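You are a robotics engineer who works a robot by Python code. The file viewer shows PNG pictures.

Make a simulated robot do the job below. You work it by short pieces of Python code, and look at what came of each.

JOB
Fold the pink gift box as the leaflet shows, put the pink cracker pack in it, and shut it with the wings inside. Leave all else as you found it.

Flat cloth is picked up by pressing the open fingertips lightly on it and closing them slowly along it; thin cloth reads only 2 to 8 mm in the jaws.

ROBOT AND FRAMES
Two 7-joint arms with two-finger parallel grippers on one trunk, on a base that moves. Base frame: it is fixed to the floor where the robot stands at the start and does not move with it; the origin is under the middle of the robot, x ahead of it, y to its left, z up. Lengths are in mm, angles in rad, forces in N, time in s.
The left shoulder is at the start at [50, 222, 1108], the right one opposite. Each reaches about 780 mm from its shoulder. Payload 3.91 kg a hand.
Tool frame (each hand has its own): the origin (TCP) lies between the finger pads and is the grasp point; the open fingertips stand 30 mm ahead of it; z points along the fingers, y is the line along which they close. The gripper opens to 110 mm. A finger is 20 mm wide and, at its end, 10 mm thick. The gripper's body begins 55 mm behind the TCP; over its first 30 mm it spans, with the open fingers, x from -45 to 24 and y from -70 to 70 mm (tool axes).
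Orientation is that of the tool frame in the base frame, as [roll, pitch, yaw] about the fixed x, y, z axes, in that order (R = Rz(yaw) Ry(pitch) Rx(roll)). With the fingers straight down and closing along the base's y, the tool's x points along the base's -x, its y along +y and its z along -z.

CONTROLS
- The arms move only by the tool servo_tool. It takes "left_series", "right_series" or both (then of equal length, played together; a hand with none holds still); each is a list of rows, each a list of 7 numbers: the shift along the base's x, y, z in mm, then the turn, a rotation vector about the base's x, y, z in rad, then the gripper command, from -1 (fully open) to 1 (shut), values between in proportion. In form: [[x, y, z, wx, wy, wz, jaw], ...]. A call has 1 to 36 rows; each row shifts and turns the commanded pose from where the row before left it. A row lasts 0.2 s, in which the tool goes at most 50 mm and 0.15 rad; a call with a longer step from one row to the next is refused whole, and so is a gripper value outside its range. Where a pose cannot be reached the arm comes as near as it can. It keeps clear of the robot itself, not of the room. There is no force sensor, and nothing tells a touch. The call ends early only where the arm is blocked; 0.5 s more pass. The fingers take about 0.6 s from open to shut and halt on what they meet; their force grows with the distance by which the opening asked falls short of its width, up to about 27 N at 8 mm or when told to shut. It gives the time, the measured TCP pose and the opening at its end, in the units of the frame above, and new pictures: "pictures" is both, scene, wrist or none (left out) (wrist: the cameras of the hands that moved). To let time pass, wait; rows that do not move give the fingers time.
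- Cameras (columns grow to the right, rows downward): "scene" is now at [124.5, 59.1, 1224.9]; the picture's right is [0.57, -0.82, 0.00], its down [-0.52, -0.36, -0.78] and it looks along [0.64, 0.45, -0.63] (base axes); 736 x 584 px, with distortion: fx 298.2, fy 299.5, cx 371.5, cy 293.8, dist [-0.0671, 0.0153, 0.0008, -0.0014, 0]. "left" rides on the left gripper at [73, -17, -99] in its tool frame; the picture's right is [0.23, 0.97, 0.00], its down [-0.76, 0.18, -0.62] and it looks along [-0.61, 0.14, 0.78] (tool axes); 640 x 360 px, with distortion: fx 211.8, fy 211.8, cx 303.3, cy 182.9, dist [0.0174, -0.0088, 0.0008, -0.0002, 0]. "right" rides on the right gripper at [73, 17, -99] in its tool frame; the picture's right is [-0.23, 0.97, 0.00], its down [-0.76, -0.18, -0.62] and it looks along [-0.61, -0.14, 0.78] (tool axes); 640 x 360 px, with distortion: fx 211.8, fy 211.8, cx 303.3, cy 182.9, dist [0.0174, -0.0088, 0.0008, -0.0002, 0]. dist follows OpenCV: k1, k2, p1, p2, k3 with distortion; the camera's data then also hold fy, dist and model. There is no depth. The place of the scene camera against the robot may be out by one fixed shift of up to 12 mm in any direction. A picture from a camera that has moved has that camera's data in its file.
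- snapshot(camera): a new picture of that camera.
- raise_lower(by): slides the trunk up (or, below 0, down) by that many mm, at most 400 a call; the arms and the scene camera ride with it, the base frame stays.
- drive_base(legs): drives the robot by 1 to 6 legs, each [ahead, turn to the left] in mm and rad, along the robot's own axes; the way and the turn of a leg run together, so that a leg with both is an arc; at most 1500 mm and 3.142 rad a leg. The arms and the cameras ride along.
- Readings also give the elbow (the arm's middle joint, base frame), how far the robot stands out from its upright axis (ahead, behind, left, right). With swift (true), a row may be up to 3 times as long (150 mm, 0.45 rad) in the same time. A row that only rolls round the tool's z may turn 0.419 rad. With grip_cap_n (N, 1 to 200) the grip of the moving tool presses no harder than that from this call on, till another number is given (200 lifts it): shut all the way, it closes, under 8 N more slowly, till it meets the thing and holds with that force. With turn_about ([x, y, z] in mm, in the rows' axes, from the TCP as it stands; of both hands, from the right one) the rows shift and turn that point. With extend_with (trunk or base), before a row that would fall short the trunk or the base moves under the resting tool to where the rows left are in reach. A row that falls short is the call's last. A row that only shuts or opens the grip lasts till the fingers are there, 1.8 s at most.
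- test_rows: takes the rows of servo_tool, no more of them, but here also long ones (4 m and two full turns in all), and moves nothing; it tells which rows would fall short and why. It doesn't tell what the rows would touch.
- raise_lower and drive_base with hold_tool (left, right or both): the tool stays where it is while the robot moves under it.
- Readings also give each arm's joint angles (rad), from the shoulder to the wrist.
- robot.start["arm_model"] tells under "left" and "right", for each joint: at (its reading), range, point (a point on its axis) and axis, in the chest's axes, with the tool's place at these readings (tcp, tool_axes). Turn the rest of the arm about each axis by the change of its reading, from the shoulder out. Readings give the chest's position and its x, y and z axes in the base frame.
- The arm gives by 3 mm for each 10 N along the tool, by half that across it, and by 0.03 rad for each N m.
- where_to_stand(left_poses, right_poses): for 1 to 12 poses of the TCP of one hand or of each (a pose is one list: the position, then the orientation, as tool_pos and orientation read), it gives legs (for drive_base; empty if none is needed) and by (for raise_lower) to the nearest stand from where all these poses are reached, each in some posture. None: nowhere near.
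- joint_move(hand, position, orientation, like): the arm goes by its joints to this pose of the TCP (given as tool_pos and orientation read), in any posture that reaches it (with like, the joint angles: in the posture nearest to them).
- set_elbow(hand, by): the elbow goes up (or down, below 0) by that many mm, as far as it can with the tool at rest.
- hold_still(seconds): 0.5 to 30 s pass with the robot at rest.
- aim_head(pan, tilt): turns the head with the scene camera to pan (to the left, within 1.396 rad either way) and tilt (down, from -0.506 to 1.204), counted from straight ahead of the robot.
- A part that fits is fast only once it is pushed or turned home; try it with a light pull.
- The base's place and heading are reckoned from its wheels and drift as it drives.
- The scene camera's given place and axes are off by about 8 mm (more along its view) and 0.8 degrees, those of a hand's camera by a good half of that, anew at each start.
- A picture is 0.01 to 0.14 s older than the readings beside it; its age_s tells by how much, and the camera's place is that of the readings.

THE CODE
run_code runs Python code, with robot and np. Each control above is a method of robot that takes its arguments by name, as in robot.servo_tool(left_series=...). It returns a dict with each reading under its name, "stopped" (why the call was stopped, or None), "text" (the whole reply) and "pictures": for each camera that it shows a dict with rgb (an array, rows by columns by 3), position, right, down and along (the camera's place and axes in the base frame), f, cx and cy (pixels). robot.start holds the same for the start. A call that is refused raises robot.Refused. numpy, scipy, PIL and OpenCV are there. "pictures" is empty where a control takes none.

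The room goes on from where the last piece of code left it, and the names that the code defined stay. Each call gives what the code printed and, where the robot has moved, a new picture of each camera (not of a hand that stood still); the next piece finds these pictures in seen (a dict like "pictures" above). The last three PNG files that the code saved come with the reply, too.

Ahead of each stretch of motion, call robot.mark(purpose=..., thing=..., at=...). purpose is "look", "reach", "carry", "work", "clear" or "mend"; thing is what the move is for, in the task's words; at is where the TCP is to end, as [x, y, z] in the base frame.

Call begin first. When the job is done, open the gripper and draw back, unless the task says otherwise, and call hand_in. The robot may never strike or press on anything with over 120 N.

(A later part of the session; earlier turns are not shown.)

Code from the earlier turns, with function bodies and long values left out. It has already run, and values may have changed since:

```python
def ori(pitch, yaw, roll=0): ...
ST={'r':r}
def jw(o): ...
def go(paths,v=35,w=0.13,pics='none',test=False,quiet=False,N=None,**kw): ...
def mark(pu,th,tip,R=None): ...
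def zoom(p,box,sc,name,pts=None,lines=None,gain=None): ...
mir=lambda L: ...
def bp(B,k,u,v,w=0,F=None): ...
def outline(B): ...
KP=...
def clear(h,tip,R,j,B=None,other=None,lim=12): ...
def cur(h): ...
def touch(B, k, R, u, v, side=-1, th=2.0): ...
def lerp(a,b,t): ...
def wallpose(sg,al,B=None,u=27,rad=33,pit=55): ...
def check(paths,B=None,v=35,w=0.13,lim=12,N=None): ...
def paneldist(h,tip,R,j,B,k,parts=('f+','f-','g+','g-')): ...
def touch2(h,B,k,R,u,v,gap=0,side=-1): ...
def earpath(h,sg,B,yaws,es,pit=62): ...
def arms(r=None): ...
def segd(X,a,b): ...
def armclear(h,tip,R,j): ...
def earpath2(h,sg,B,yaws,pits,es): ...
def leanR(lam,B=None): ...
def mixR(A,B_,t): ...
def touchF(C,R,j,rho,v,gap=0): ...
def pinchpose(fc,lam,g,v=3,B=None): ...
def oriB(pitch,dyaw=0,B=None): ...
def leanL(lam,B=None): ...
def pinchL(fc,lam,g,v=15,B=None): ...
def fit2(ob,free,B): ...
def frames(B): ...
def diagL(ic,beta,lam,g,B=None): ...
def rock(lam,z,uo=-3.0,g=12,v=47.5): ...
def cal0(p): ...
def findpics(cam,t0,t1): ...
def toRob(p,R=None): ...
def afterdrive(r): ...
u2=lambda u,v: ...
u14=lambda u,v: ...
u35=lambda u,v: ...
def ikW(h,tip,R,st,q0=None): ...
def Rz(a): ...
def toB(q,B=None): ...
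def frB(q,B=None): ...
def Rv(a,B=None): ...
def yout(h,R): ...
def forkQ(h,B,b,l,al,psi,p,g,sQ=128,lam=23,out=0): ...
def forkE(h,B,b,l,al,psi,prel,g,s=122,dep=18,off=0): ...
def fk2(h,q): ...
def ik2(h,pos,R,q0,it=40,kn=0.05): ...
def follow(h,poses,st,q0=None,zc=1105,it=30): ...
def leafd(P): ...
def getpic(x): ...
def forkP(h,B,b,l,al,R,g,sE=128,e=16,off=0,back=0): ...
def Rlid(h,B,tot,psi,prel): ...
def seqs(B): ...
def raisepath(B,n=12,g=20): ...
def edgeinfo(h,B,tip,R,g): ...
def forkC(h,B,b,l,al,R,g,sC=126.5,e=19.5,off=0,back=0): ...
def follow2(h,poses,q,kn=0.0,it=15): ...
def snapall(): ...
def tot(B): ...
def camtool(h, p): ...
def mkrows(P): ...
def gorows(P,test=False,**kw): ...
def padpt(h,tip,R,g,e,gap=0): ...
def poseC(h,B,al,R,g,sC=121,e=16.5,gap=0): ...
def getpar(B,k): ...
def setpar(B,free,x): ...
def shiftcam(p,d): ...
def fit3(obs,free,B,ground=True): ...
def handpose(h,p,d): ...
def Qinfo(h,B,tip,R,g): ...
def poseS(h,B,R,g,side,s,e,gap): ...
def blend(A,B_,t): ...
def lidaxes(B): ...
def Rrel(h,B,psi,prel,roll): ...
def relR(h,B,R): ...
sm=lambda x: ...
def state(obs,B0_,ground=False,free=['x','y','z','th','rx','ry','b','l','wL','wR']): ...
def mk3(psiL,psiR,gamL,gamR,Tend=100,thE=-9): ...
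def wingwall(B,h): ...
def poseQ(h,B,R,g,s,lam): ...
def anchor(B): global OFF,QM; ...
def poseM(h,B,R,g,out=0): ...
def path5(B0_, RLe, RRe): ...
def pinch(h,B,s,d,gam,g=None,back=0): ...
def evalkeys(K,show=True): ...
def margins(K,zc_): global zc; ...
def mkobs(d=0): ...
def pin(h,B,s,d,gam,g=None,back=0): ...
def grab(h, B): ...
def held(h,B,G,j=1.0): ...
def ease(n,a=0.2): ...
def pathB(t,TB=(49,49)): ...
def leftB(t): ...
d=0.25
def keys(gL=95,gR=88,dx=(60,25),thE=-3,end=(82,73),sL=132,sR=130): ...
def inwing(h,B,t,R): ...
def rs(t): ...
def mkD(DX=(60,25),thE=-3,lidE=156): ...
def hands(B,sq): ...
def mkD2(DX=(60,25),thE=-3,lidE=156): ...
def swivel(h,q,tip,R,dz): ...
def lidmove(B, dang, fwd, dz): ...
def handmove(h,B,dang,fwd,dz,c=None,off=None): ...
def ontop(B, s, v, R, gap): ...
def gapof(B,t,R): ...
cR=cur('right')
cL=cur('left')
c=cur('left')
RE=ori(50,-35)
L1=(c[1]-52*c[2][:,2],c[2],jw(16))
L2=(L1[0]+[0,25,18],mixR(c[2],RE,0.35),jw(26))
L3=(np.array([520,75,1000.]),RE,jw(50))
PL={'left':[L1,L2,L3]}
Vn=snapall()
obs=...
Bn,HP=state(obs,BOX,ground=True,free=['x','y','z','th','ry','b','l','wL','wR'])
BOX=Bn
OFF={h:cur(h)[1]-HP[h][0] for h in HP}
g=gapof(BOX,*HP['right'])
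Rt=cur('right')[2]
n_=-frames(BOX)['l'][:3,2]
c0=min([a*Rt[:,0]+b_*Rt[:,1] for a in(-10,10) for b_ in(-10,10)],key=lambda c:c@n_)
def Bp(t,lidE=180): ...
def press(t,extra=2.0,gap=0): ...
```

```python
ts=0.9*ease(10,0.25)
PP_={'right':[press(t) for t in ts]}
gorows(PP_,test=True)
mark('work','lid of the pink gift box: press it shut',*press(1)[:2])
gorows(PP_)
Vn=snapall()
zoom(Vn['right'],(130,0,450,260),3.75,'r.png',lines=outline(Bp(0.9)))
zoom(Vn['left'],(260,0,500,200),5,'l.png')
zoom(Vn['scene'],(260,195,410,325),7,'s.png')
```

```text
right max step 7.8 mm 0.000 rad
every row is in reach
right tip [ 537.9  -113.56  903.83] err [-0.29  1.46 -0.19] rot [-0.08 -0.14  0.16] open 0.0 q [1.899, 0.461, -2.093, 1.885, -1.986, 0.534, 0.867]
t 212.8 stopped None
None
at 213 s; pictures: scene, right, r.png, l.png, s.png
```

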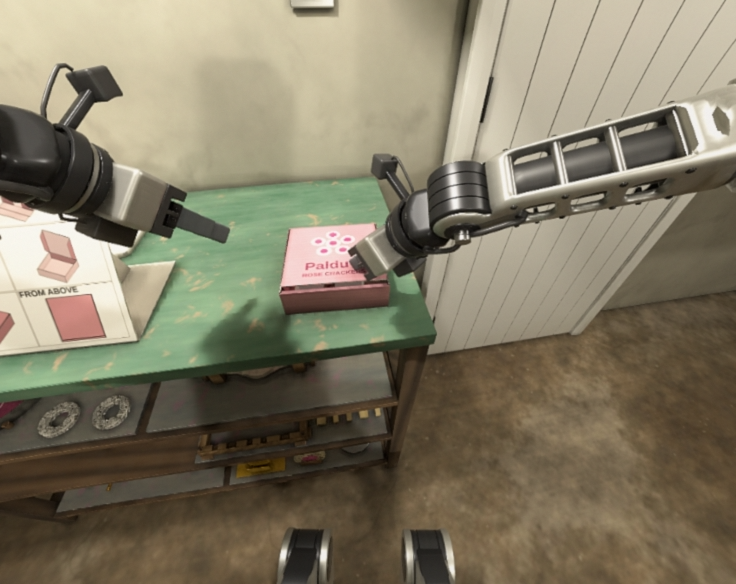

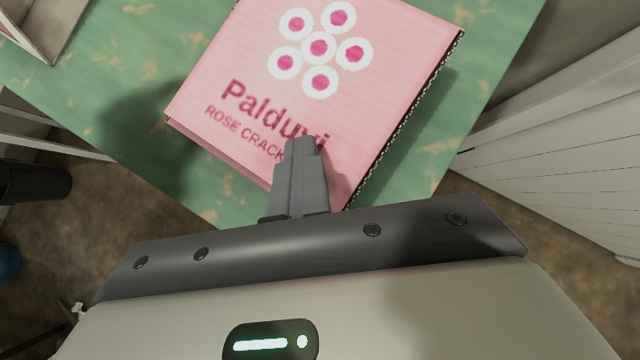

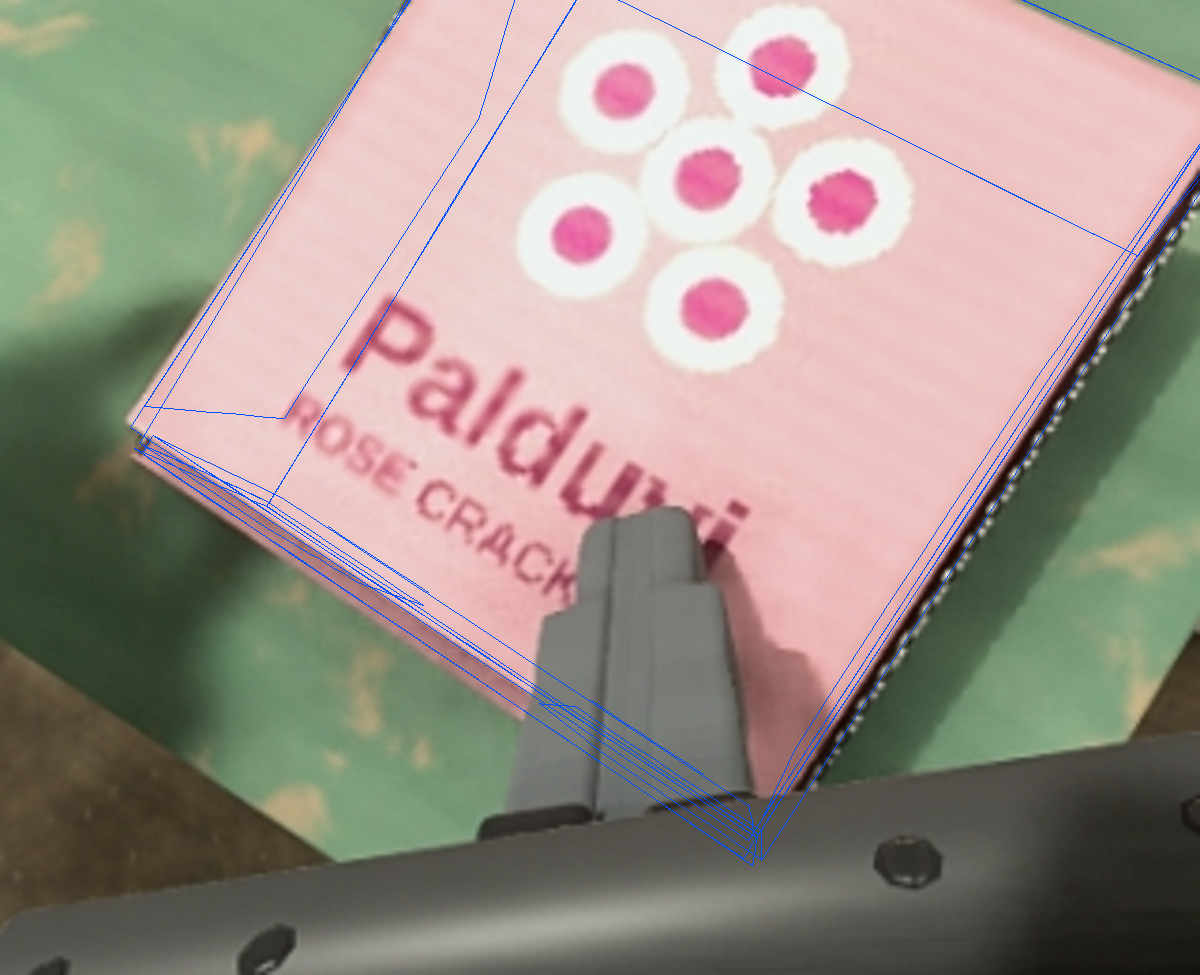

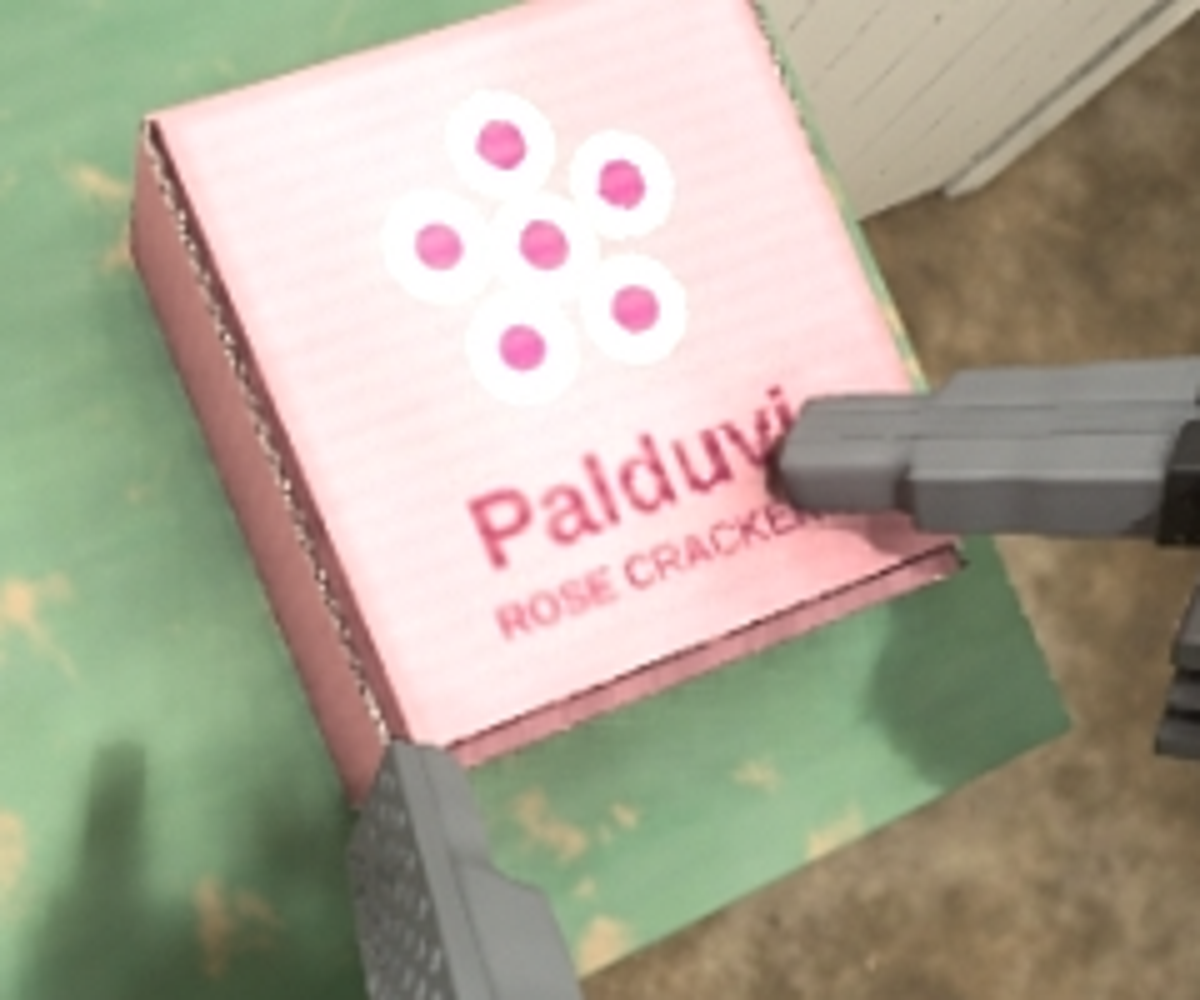

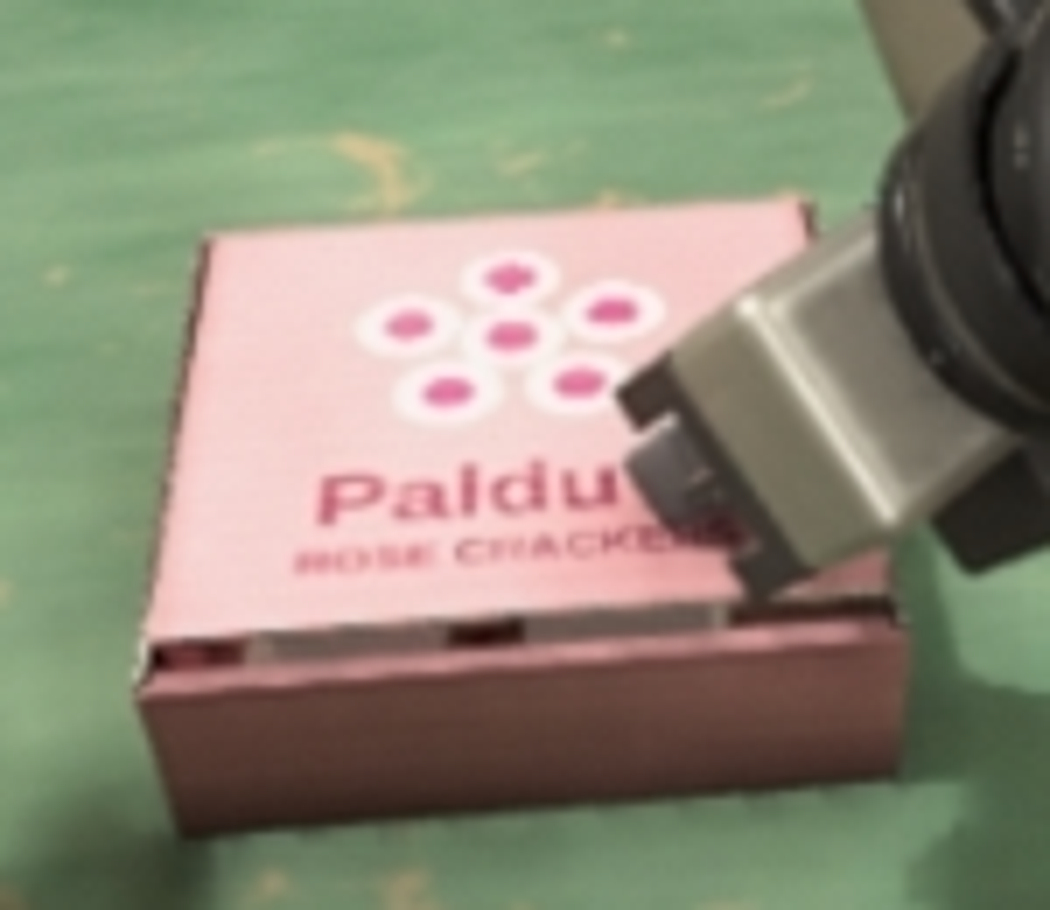

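```python
zoom(Vn['right'],(140,0,480,230),3.5,'r.png')
obs=[('right',Vn['right'],(130-d,0-d),3.75,{'lBL':(126,420),'fTL':(131,457)}),
 ('right',Vn['right'],(0-d,0-d),1,{'bTR':(464,30)}),
 ('left',Vn['left'],(260-d,0-d),5,{'lBR':(955,543),'fTR':(967,570),'bBL':(131,255),'bTL':(148,115),'cL':(354,803)}),
 ('scene',Vn['scene'],(260-d,195-d),7,{'cL':(182,840),'lBL':(150,645),'lBR':(893,593),'bTL':(203,237),'bTR':(811,200),'fTR':(908,638),'cR':(896,772),'fTL':(136,702)})]
Bn,HP=state(obs,Bp(0.9),ground=True,free=['x','y','z','th','ry','b','l'])
print(gapof(Bn,*HP['right']),'lid edge',np.round(toB(bp(Bn,'l',391.5,0),Bn),1),'front top',np.round(toB(bp(Bn,'f',-49.5,0),Bn),1),np.round(toB(bp(Bn,'t2',-55,0),Bn),1),'hinge',np.round(toB(bp(Bn,'l',222,0),Bn),1),'side',np.round(toB(bp(Bn,*KP['sLB']),Bn),1))
```

```text
left lBR [ 2.1 -0.6]
{'x': '499.8±1.1', 'y': '-76.7±1.1', 'z': '842.1±0.9', 'th': '-2.7±0.2', 'ry': '0.0±0.3', 'b': '87.8±0.8', 'l': '89.7±0.9'} rms 0.69
{'left': [-0.1, 0.7, 1.1], 'right': [0.6, -0.8, 0.3], 'scene': [-0.2, 0.0, 0.5]}
left [-0.8  0.1  3.2] {-10: [70.6, -187.3, 35.7], 0: [54.5, -196.7, 27.1], 10: [38.3, -206.1, 18.5]} {'s': 148.3, 'lam': -54.1, 'w': -95.5} [ 155.3   35.6 -139.4]
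right [0.5 0.6 0.1] {-10: [44.7, -61.2, -92.7], 0: [25.2, -71.5, -106.0], 10: [5.6, -81.7, -119.3]} {'s': 129.7, 'lam': -13.3, 'w': 50.0} [147.7  31.7 126.9]
{'cL': [504.0, 8.0, 842.0], 'cR': [496.0, -162.0, 842.0], 'bBL': [675.0, -1.0, 842.0], 'bBR': [667.0, -169.0, 842.0]} lid 177.4
[146.7 -33.6  -1.7] lid edge [ 5.6 -0.  56.4] front top [-1.  -0.  48.5] [ 4. -0. 48.] hinge [175.   -0.   48.8] side [171.2  85.3  47.1]
at 213 s; pictures: r.png
```

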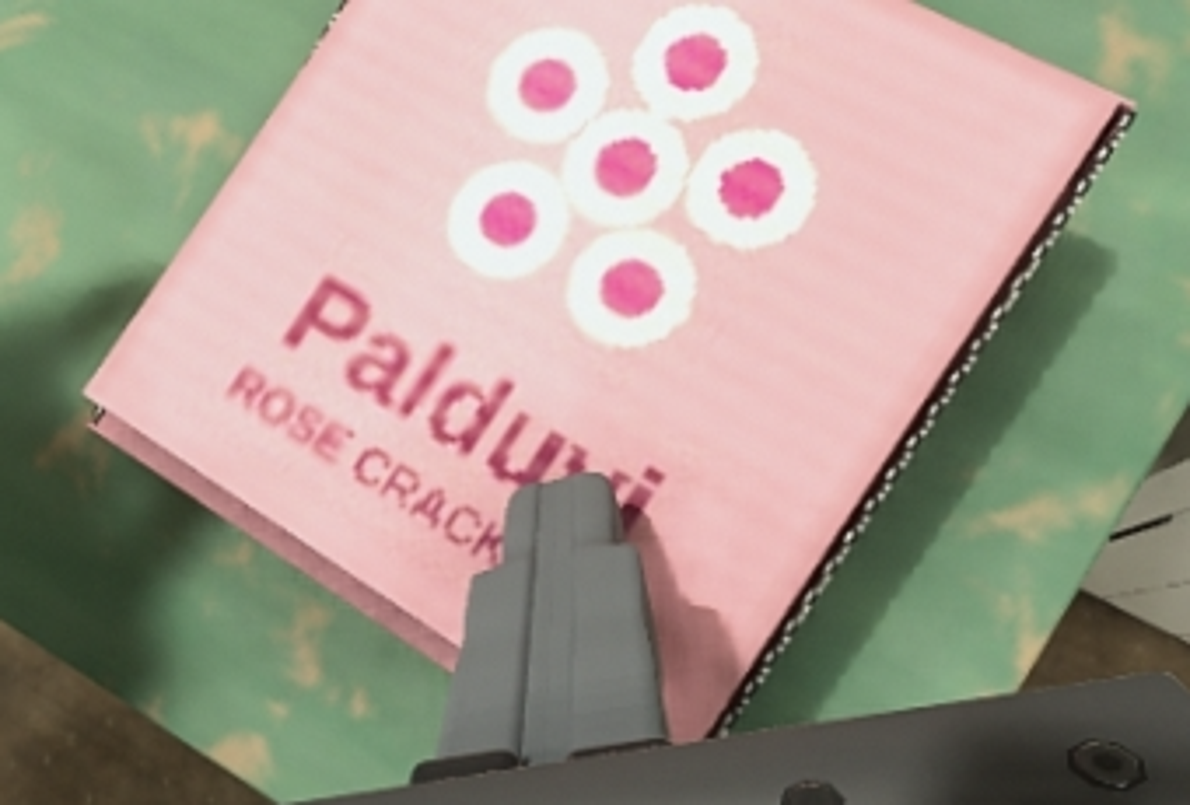

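```python
BOX=Bn
c=cur('right'); dv=Rz(BOX['th'])@np.array([-1.2,0,-7.5])
gorows({'right':[(c[1]+dv*t,None,None) for t in (0.3,0.65,0.9,1,1)]})
Vn=snapall()
zoom(Vn['right'],(140,0,480,230),3.5,'r.png')
zoom(Vn['left'],(260,0,500,200),5,'l.png')
zoom(Vn['scene'],(260,195,410,325),7,'s.png')
```

```text
right tip [ 536.85 -112.84  897.83] err [-0.13  2.11  1.31] rot [-0.05 -0.11  0.14] open 0.0 q [1.894, 0.454, -2.108, 1.887, -2.018, 0.524, 0.899]
t 213.9 stopped None
None
at 214 s; pictures: scene, right, r.png, l.png, s.png
```

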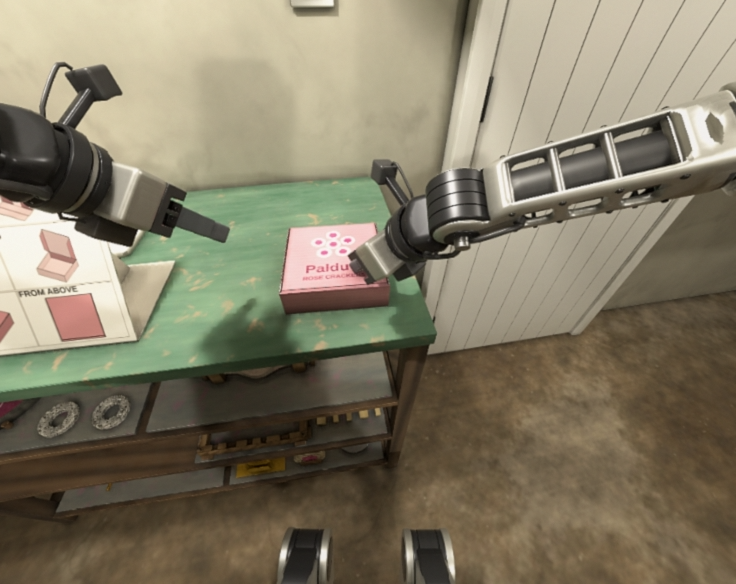

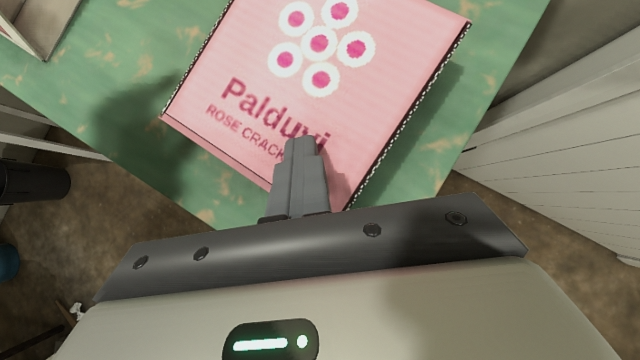

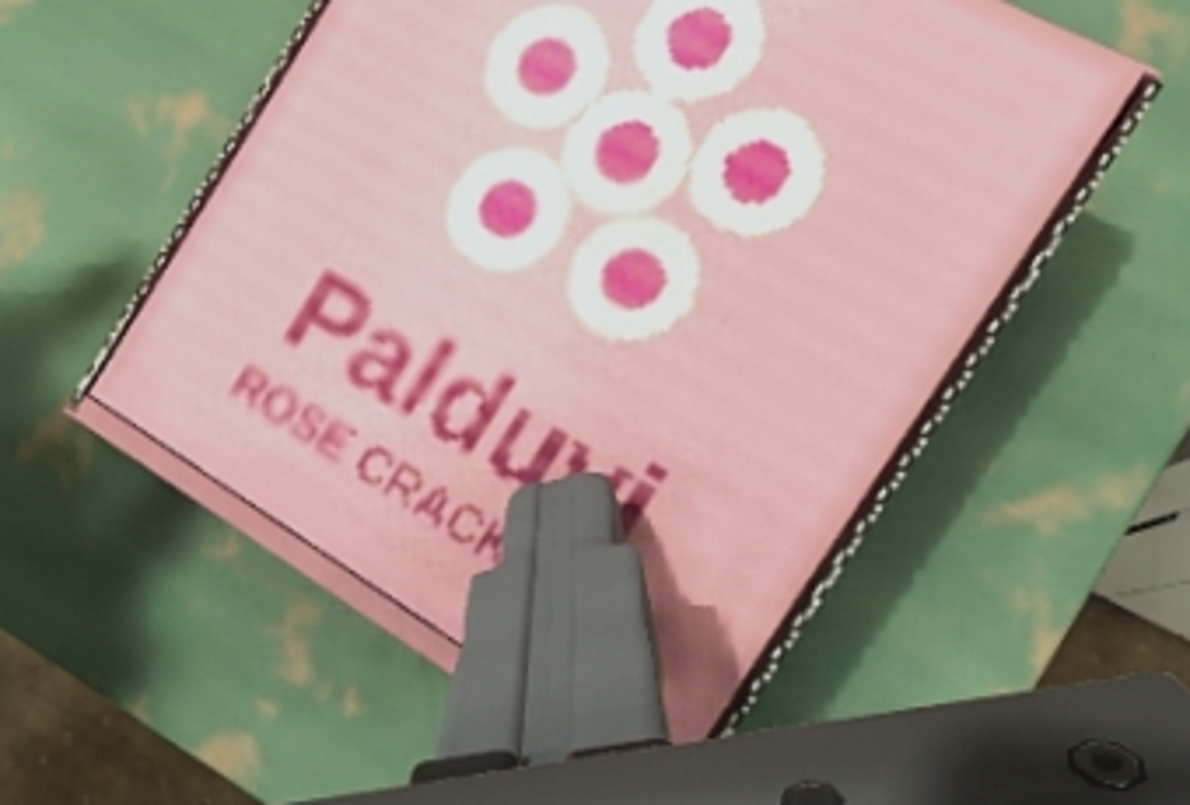

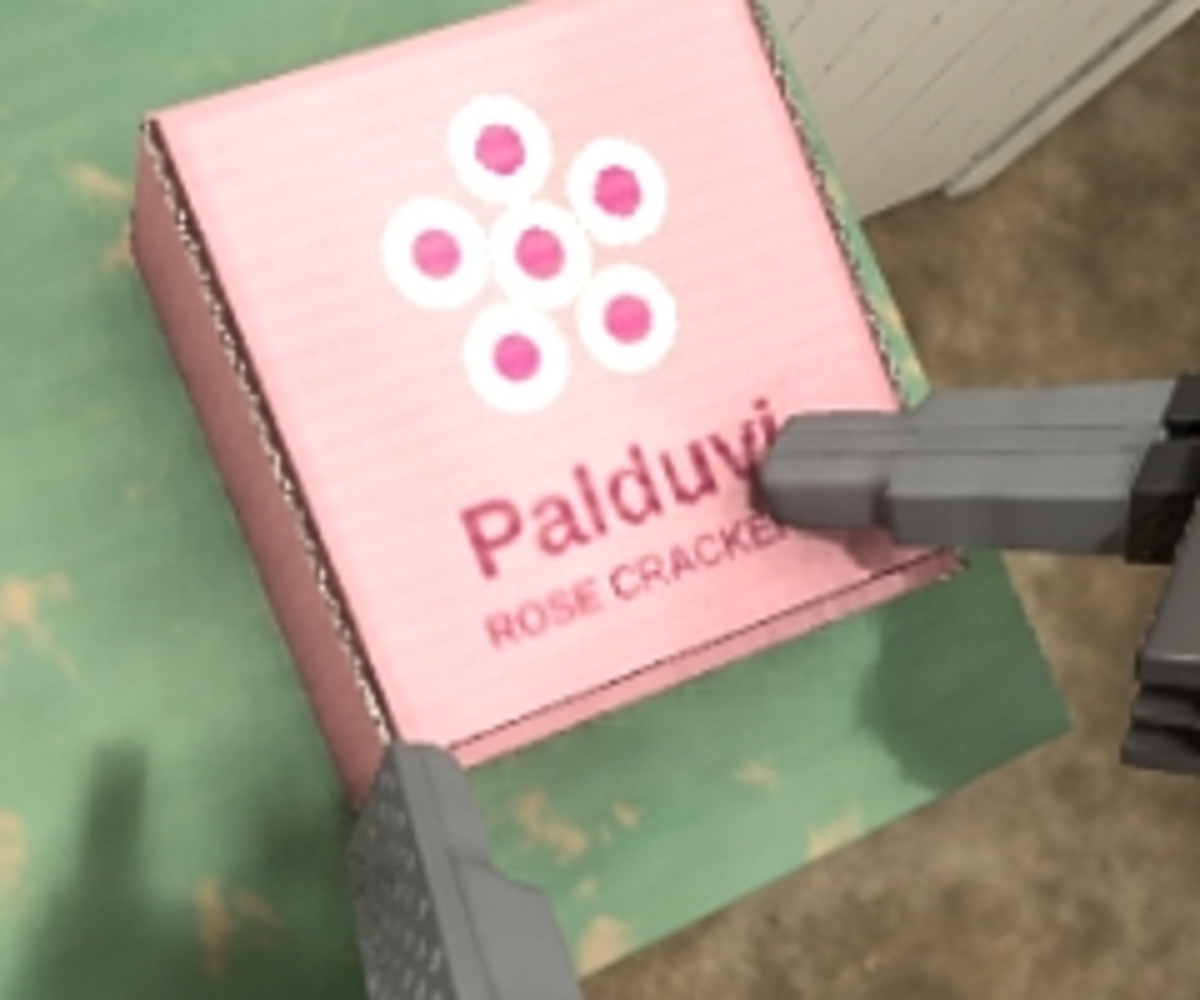

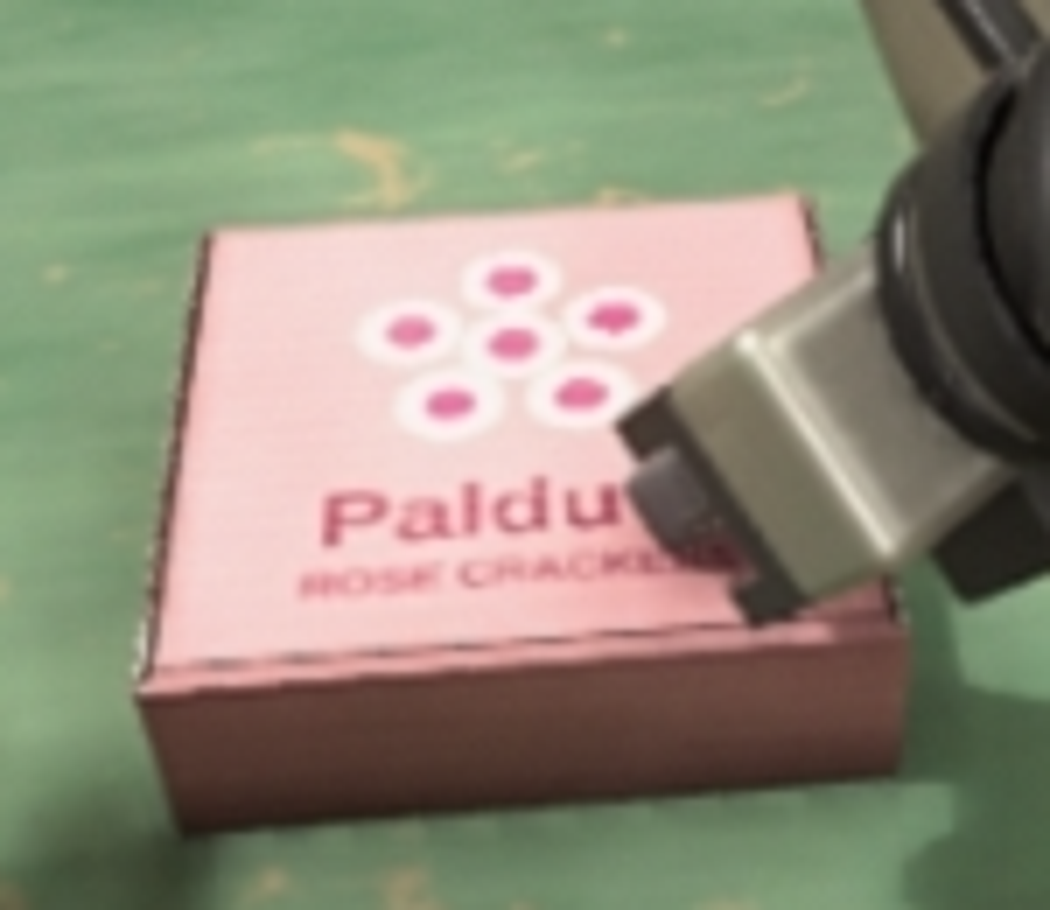

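```python
obs=[('right',Vn['right'],(140-d,0-d),3.5,{'lBL':(90,394),'fTL':(65,410),'bTR':(1162,76)}),
 ('left',Vn['left'],(260-d,0-d),5,{'fTR':(967,570),'bBL':(131,255),'bTL':(148,112),'cL':(354,803)}),
 ('scene',Vn['scene'],(260-d,195-d),7,{'cL':(182,838),'lBL':(159,668),'lBR':(888,617),'bTL':(204,232),'bTR':(812,196),'fTR':(908,636),'cR':(897,770),'fTL':(136,700)})]
Bn,HP=state(obs,dict(BOX,l=92),ground=True,free=['x','y','z','th','ry','b','l'])
print(gapof(Bn,*HP['right']),'lid edge',np.round(toB(bp(Bn,'l',391.5,0),Bn),1),'front top',np.round(toB(bp(Bn,'f',-49.5,0),Bn),1),'hinge',np.round(toB(bp(Bn,'l',222,0),Bn),1))
```

```text
{'x': '499.6±1.1', 'y': '-76.7±1.1', 'z': '842.0±0.9', 'th': '-2.8±0.2', 'ry': '0.0±0.3', 'b': '88.1±0.9', 'l': '91.9±1.0'} rms 0.57
{'left': [-0.1, 0.6, -0.1], 'right': [0.9, -0.6, 1.1], 'scene': [-0.3, -0.0, 0.7]}
left [-0.7  0.3  1.8] {-10: [70.3, -189.7, 35.0], 0: [54.9, -198.1, 26.9], 10: [39.4, -206.6, 18.7]} {'s': 142.7, 'lam': -48.9, 'w': -95.9} [ 156.1   33.2 -140.7]
right [1.  1.4 2.4] {-10: [49.6, -57.0, -91.4], 0: [31.1, -66.1, -104.0], 10: [12.7, -75.2, -116.6]} {'s': 129.2, 'lam': -14.0, 'w': 50.8} [148.5  29.5 128.4]
{'cL': [504.0, 8.0, 842.0], 'cR': [495.0, -162.0, 842.0], 'bBL': [675.0, -1.0, 842.0], 'bBR': [667.0, -169.0, 842.0]} lid -180.0
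[146.8 -32.7  -0.2] lid edge [ 5.1 -0.  48.9] front top [-1.   0.  48.5] hinge [174.6  -0.   49. ]
at 214 s; pictures: none, as the robot has not moved
```

```python
BOX=Bn
c=cur('right')
E=np.array([505,-160,1005.])
L=[(c[1]+[0,0,-1.5],None,None),(c[1]+[0,0,-1.5],None,None)]
L2=[(c[1]+[0,0,2],None,None),(c[1]+[0,0,10],None,None)]
p0=c[1]+[0,0,10]
for t,o in ((0.15,12),(0.35,30),(0.57,48),(0.78,64),(0.93,76),(1,80)):
    L2.append((p0+(E-p0)*np.array([t**1.3,t**1.3,t]),None,jw(o)))
gorows({'right':L+L2},test=True)
ff=follow2('right',[(k[0],c[2]) for k in L2],np.array(ST['r']['right_joint angles']),0.0,it=10); print(np.round(ff[-1][0],2),np.round(ff[-1][2][3]),np.round(ff[0][2][3]))
for k in L2[2:]: print(np.round(k[0]),clear('right',k[0],c[2],k[2],BOX,cur('left'),15))
mark('work','lid of the pink gift box: press it home',L[0][0],c[2])
gorows({'right':L})
mark('clear','pink gift box',E,c[2])
gorows({'right':L2})
Vn=snapall()
zoom(Vn['right'],(140,0,480,230),3.5,'r.png')
zoom(Vn['left'],(260,0,500,200),5,'l.png')
zoom(Vn['scene'],(260,195,410,325),7,'s.png')
```

```text
right max step 25.0 mm 0.000 rad
every row is in reach
[ 2.19  0.67 -2.07  2.03 -1.54  0.63  0.55] [ 231. -483. 1238.] [ 298. -439. 1184.]
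[ 534. -119.  921.] {}
[ 529. -126.  941.] {}
[ 522. -137.  963.] {}
[ 514. -148.  983.] {}
[ 508. -156.  998.] {}
[ 505. -160. 1005.] {}
right tip [ 536.27 -113.75  895.05] err [-0.79  1.26  0.01] rot [-0.11 -0.24  0.03] open 0.0 q [1.888, 0.454, -2.107, 1.887, -2.026, 0.524, 0.902]
t 214.4 stopped None
right tip [ 505.55 -157.91 1005.77] err [0.66 2.03 0.81] rot [0.11 0.24 0.05] open 79.9 q [2.164, 0.674, -2.042, 2.032, -1.555, 0.646, 0.555]
t 216.5 stopped None
None
at 216 s; pictures: scene, right, r.png, l.png, s.png
```

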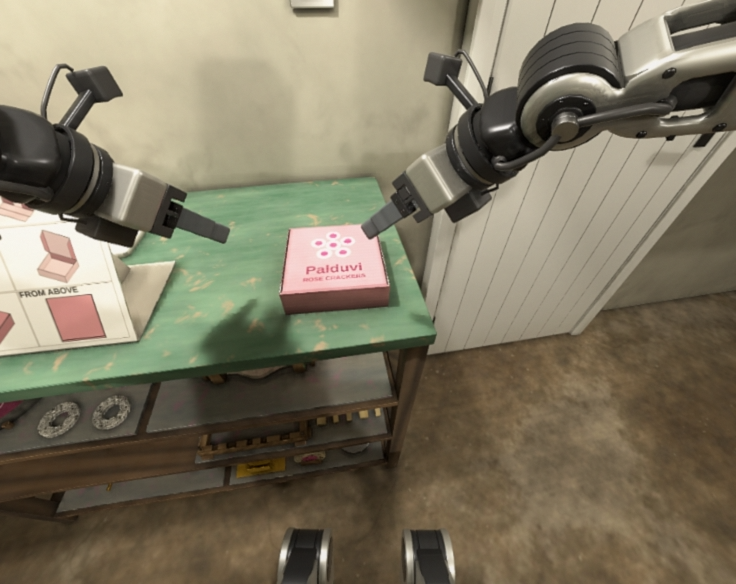

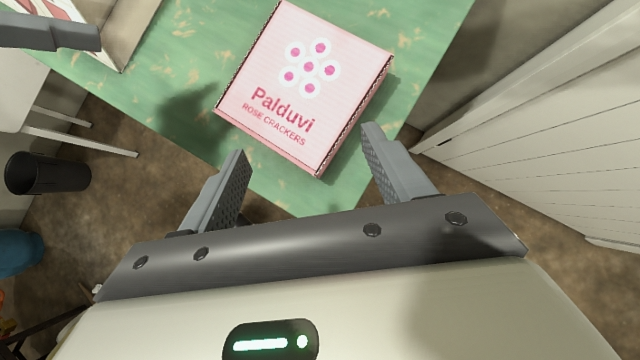

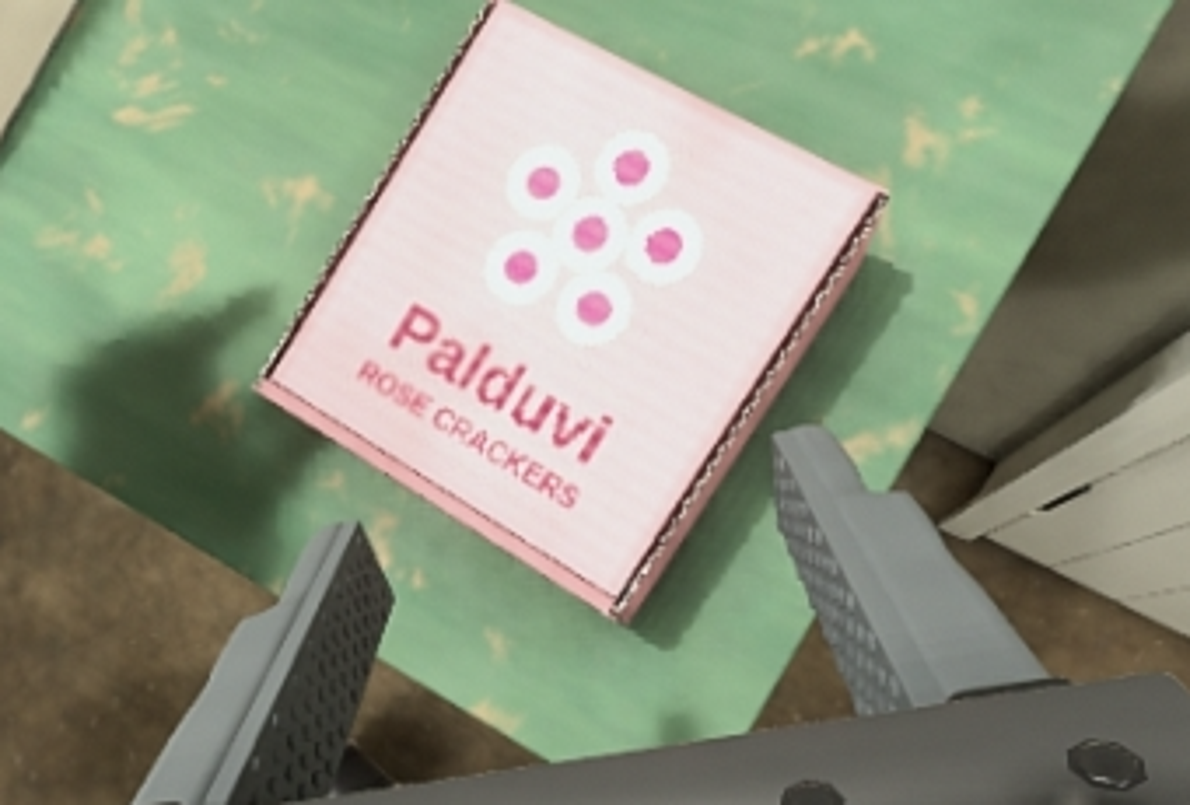

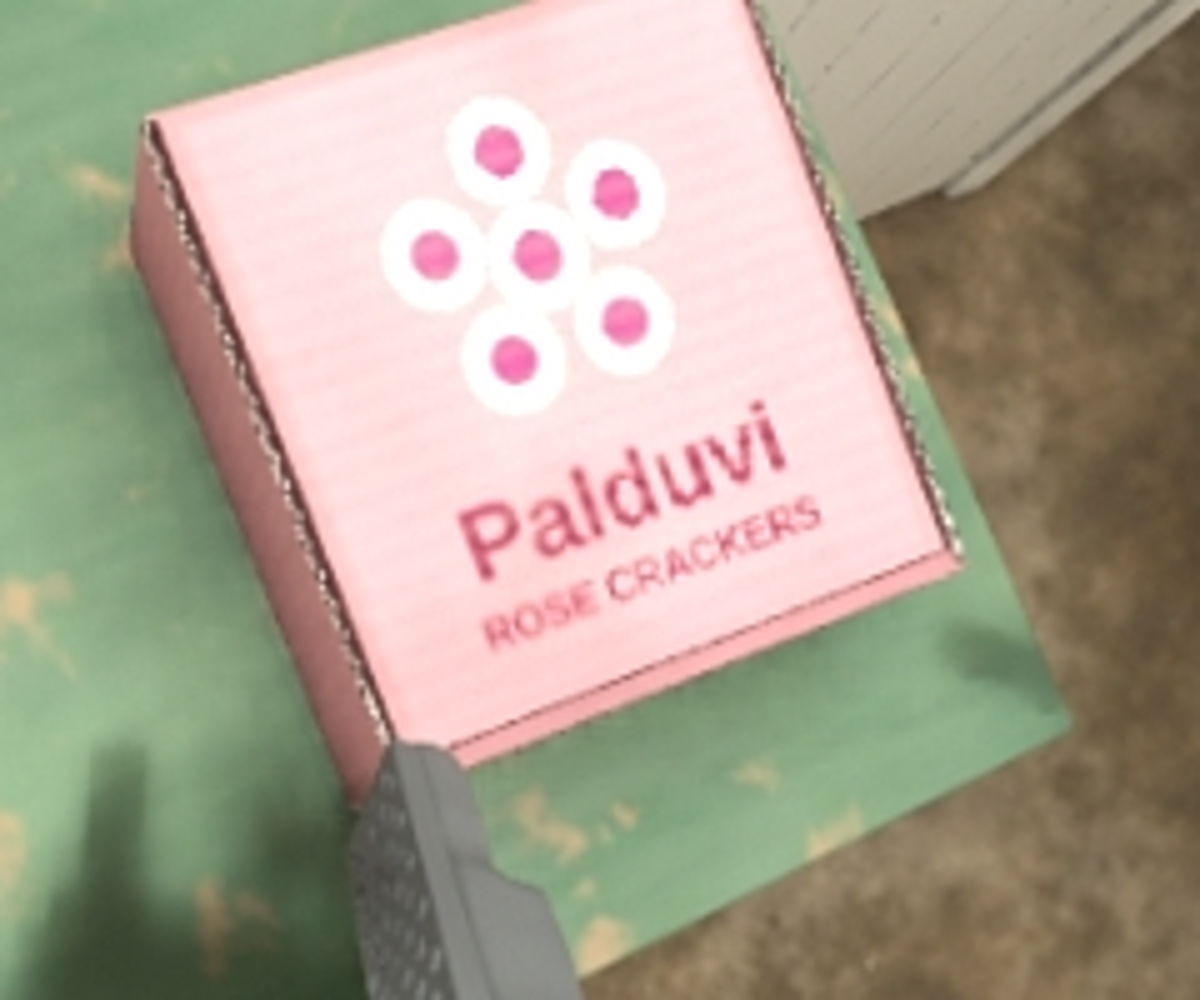

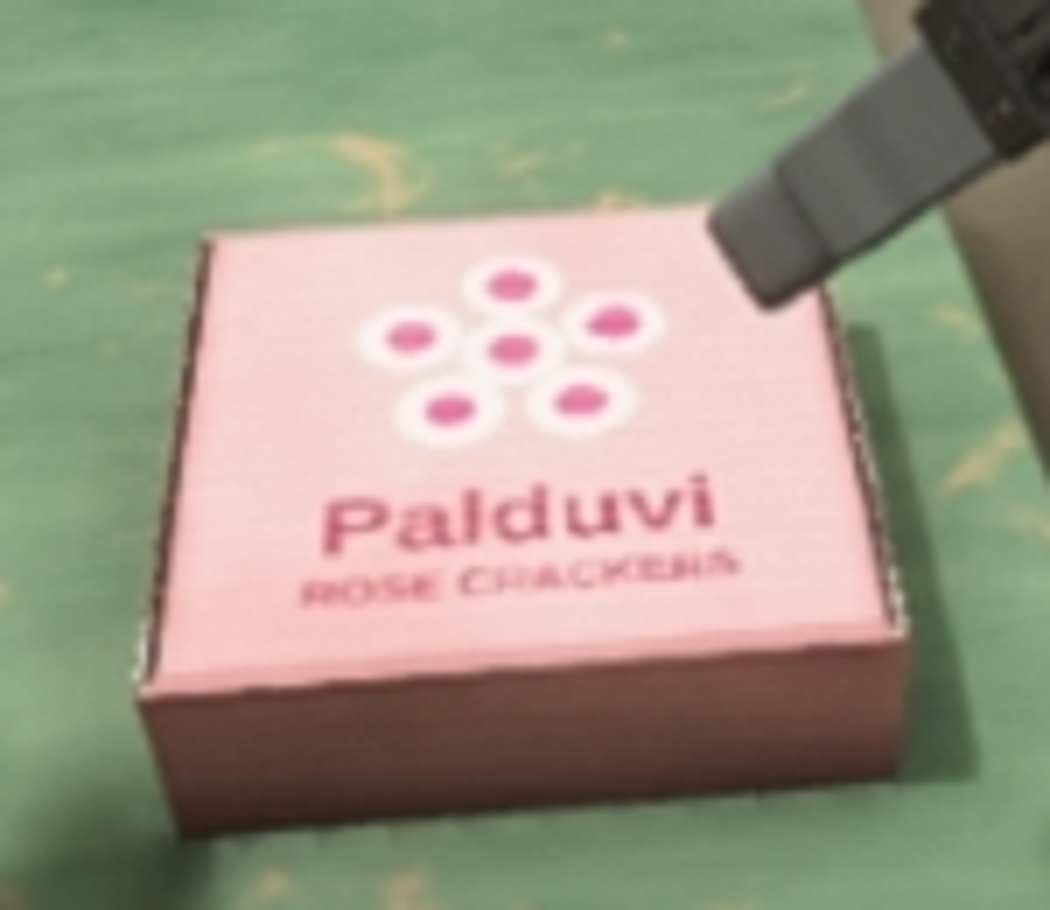

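```python
V0=Vn
r=robot.hold_still(seconds=4); ST['r']=r
Vn=snapall()
import cv2
for cam,box in (('left',(330,15,430,130)),('right',(230,40,350,160))):
    a,b_=[cv2.cvtColor(V[cam]['rgb'][box[1]:box[3],box[0]:box[2]],cv2.COLOR_RGB2GRAY).astype(np.float32) for V in (V0,Vn)]
    print(cam,'lid shift px',np.round(cv2.phaseCorrelate(a,b_)[0],2))
zoom(Vn['left'],(260,0,500,200),4,'l.png')
zoom(Vn['scene'],(0,100,460,380),2.6,'s.png')
zoom(robot.start['pictures']['scene'],(0,0,736,584),1.8,'start.png')
```

```text
None
left lid shift px [0.06 0.02]
right lid shift px [-0.01 -0.01]
at 220 s; pictures: scene, l.png, s.png, start.png
```

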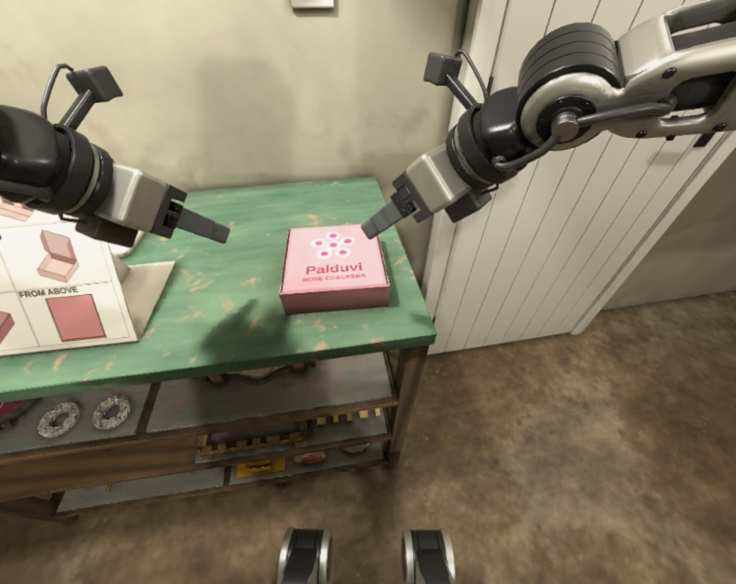

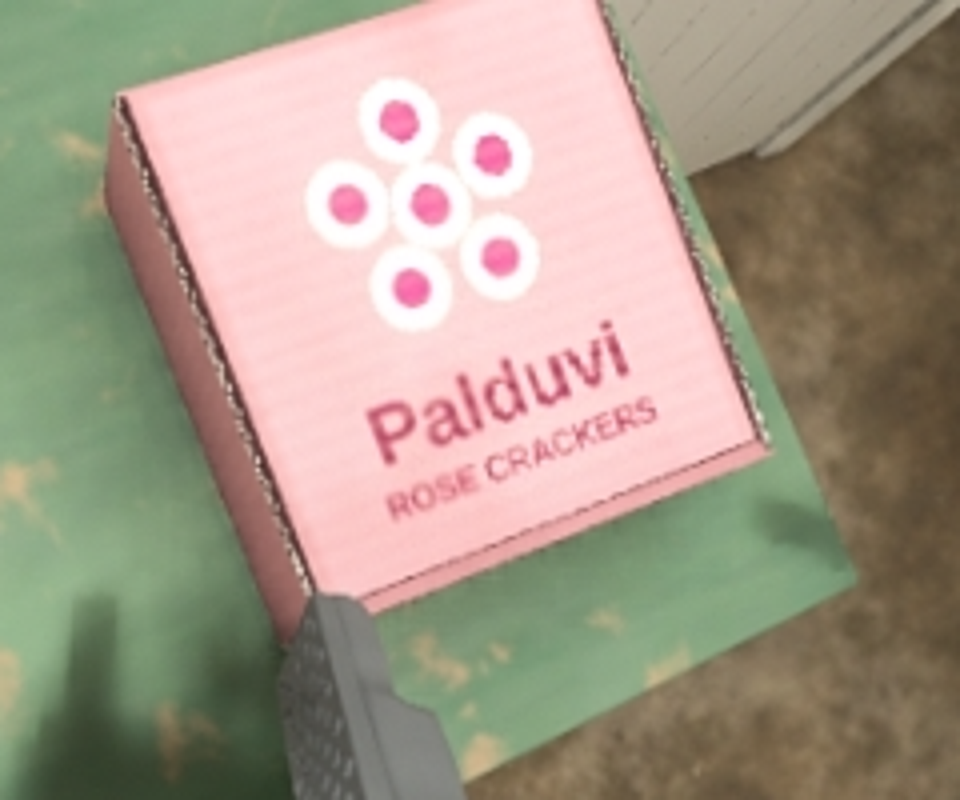

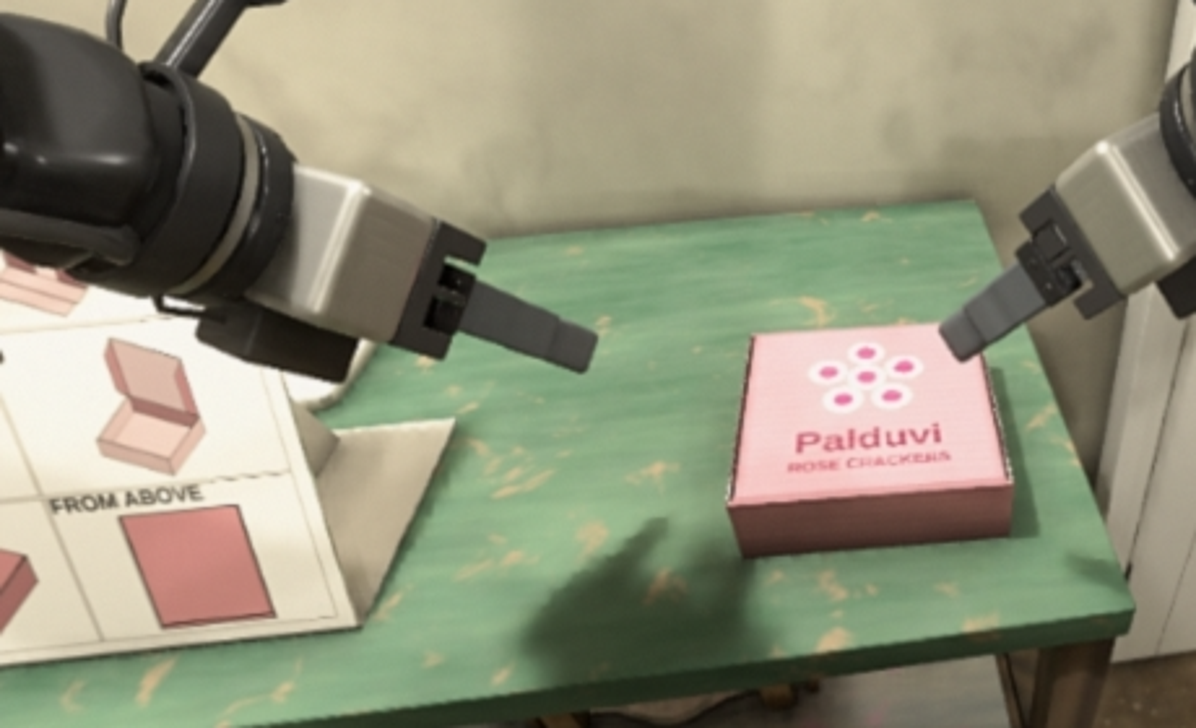

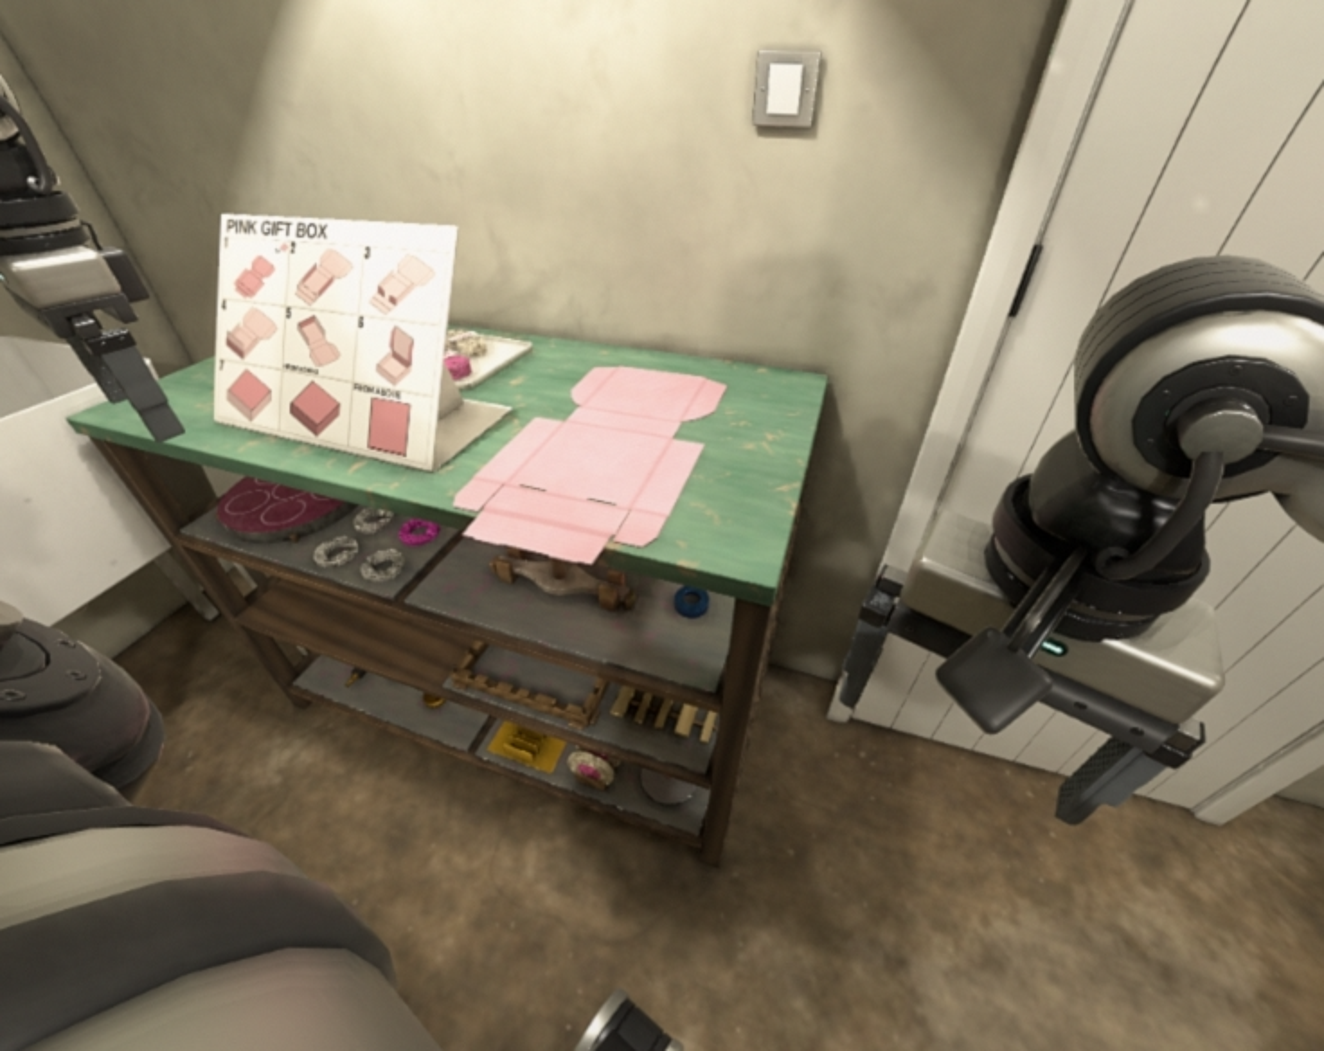

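Request:
hand_in()

```text
Handed in.
```

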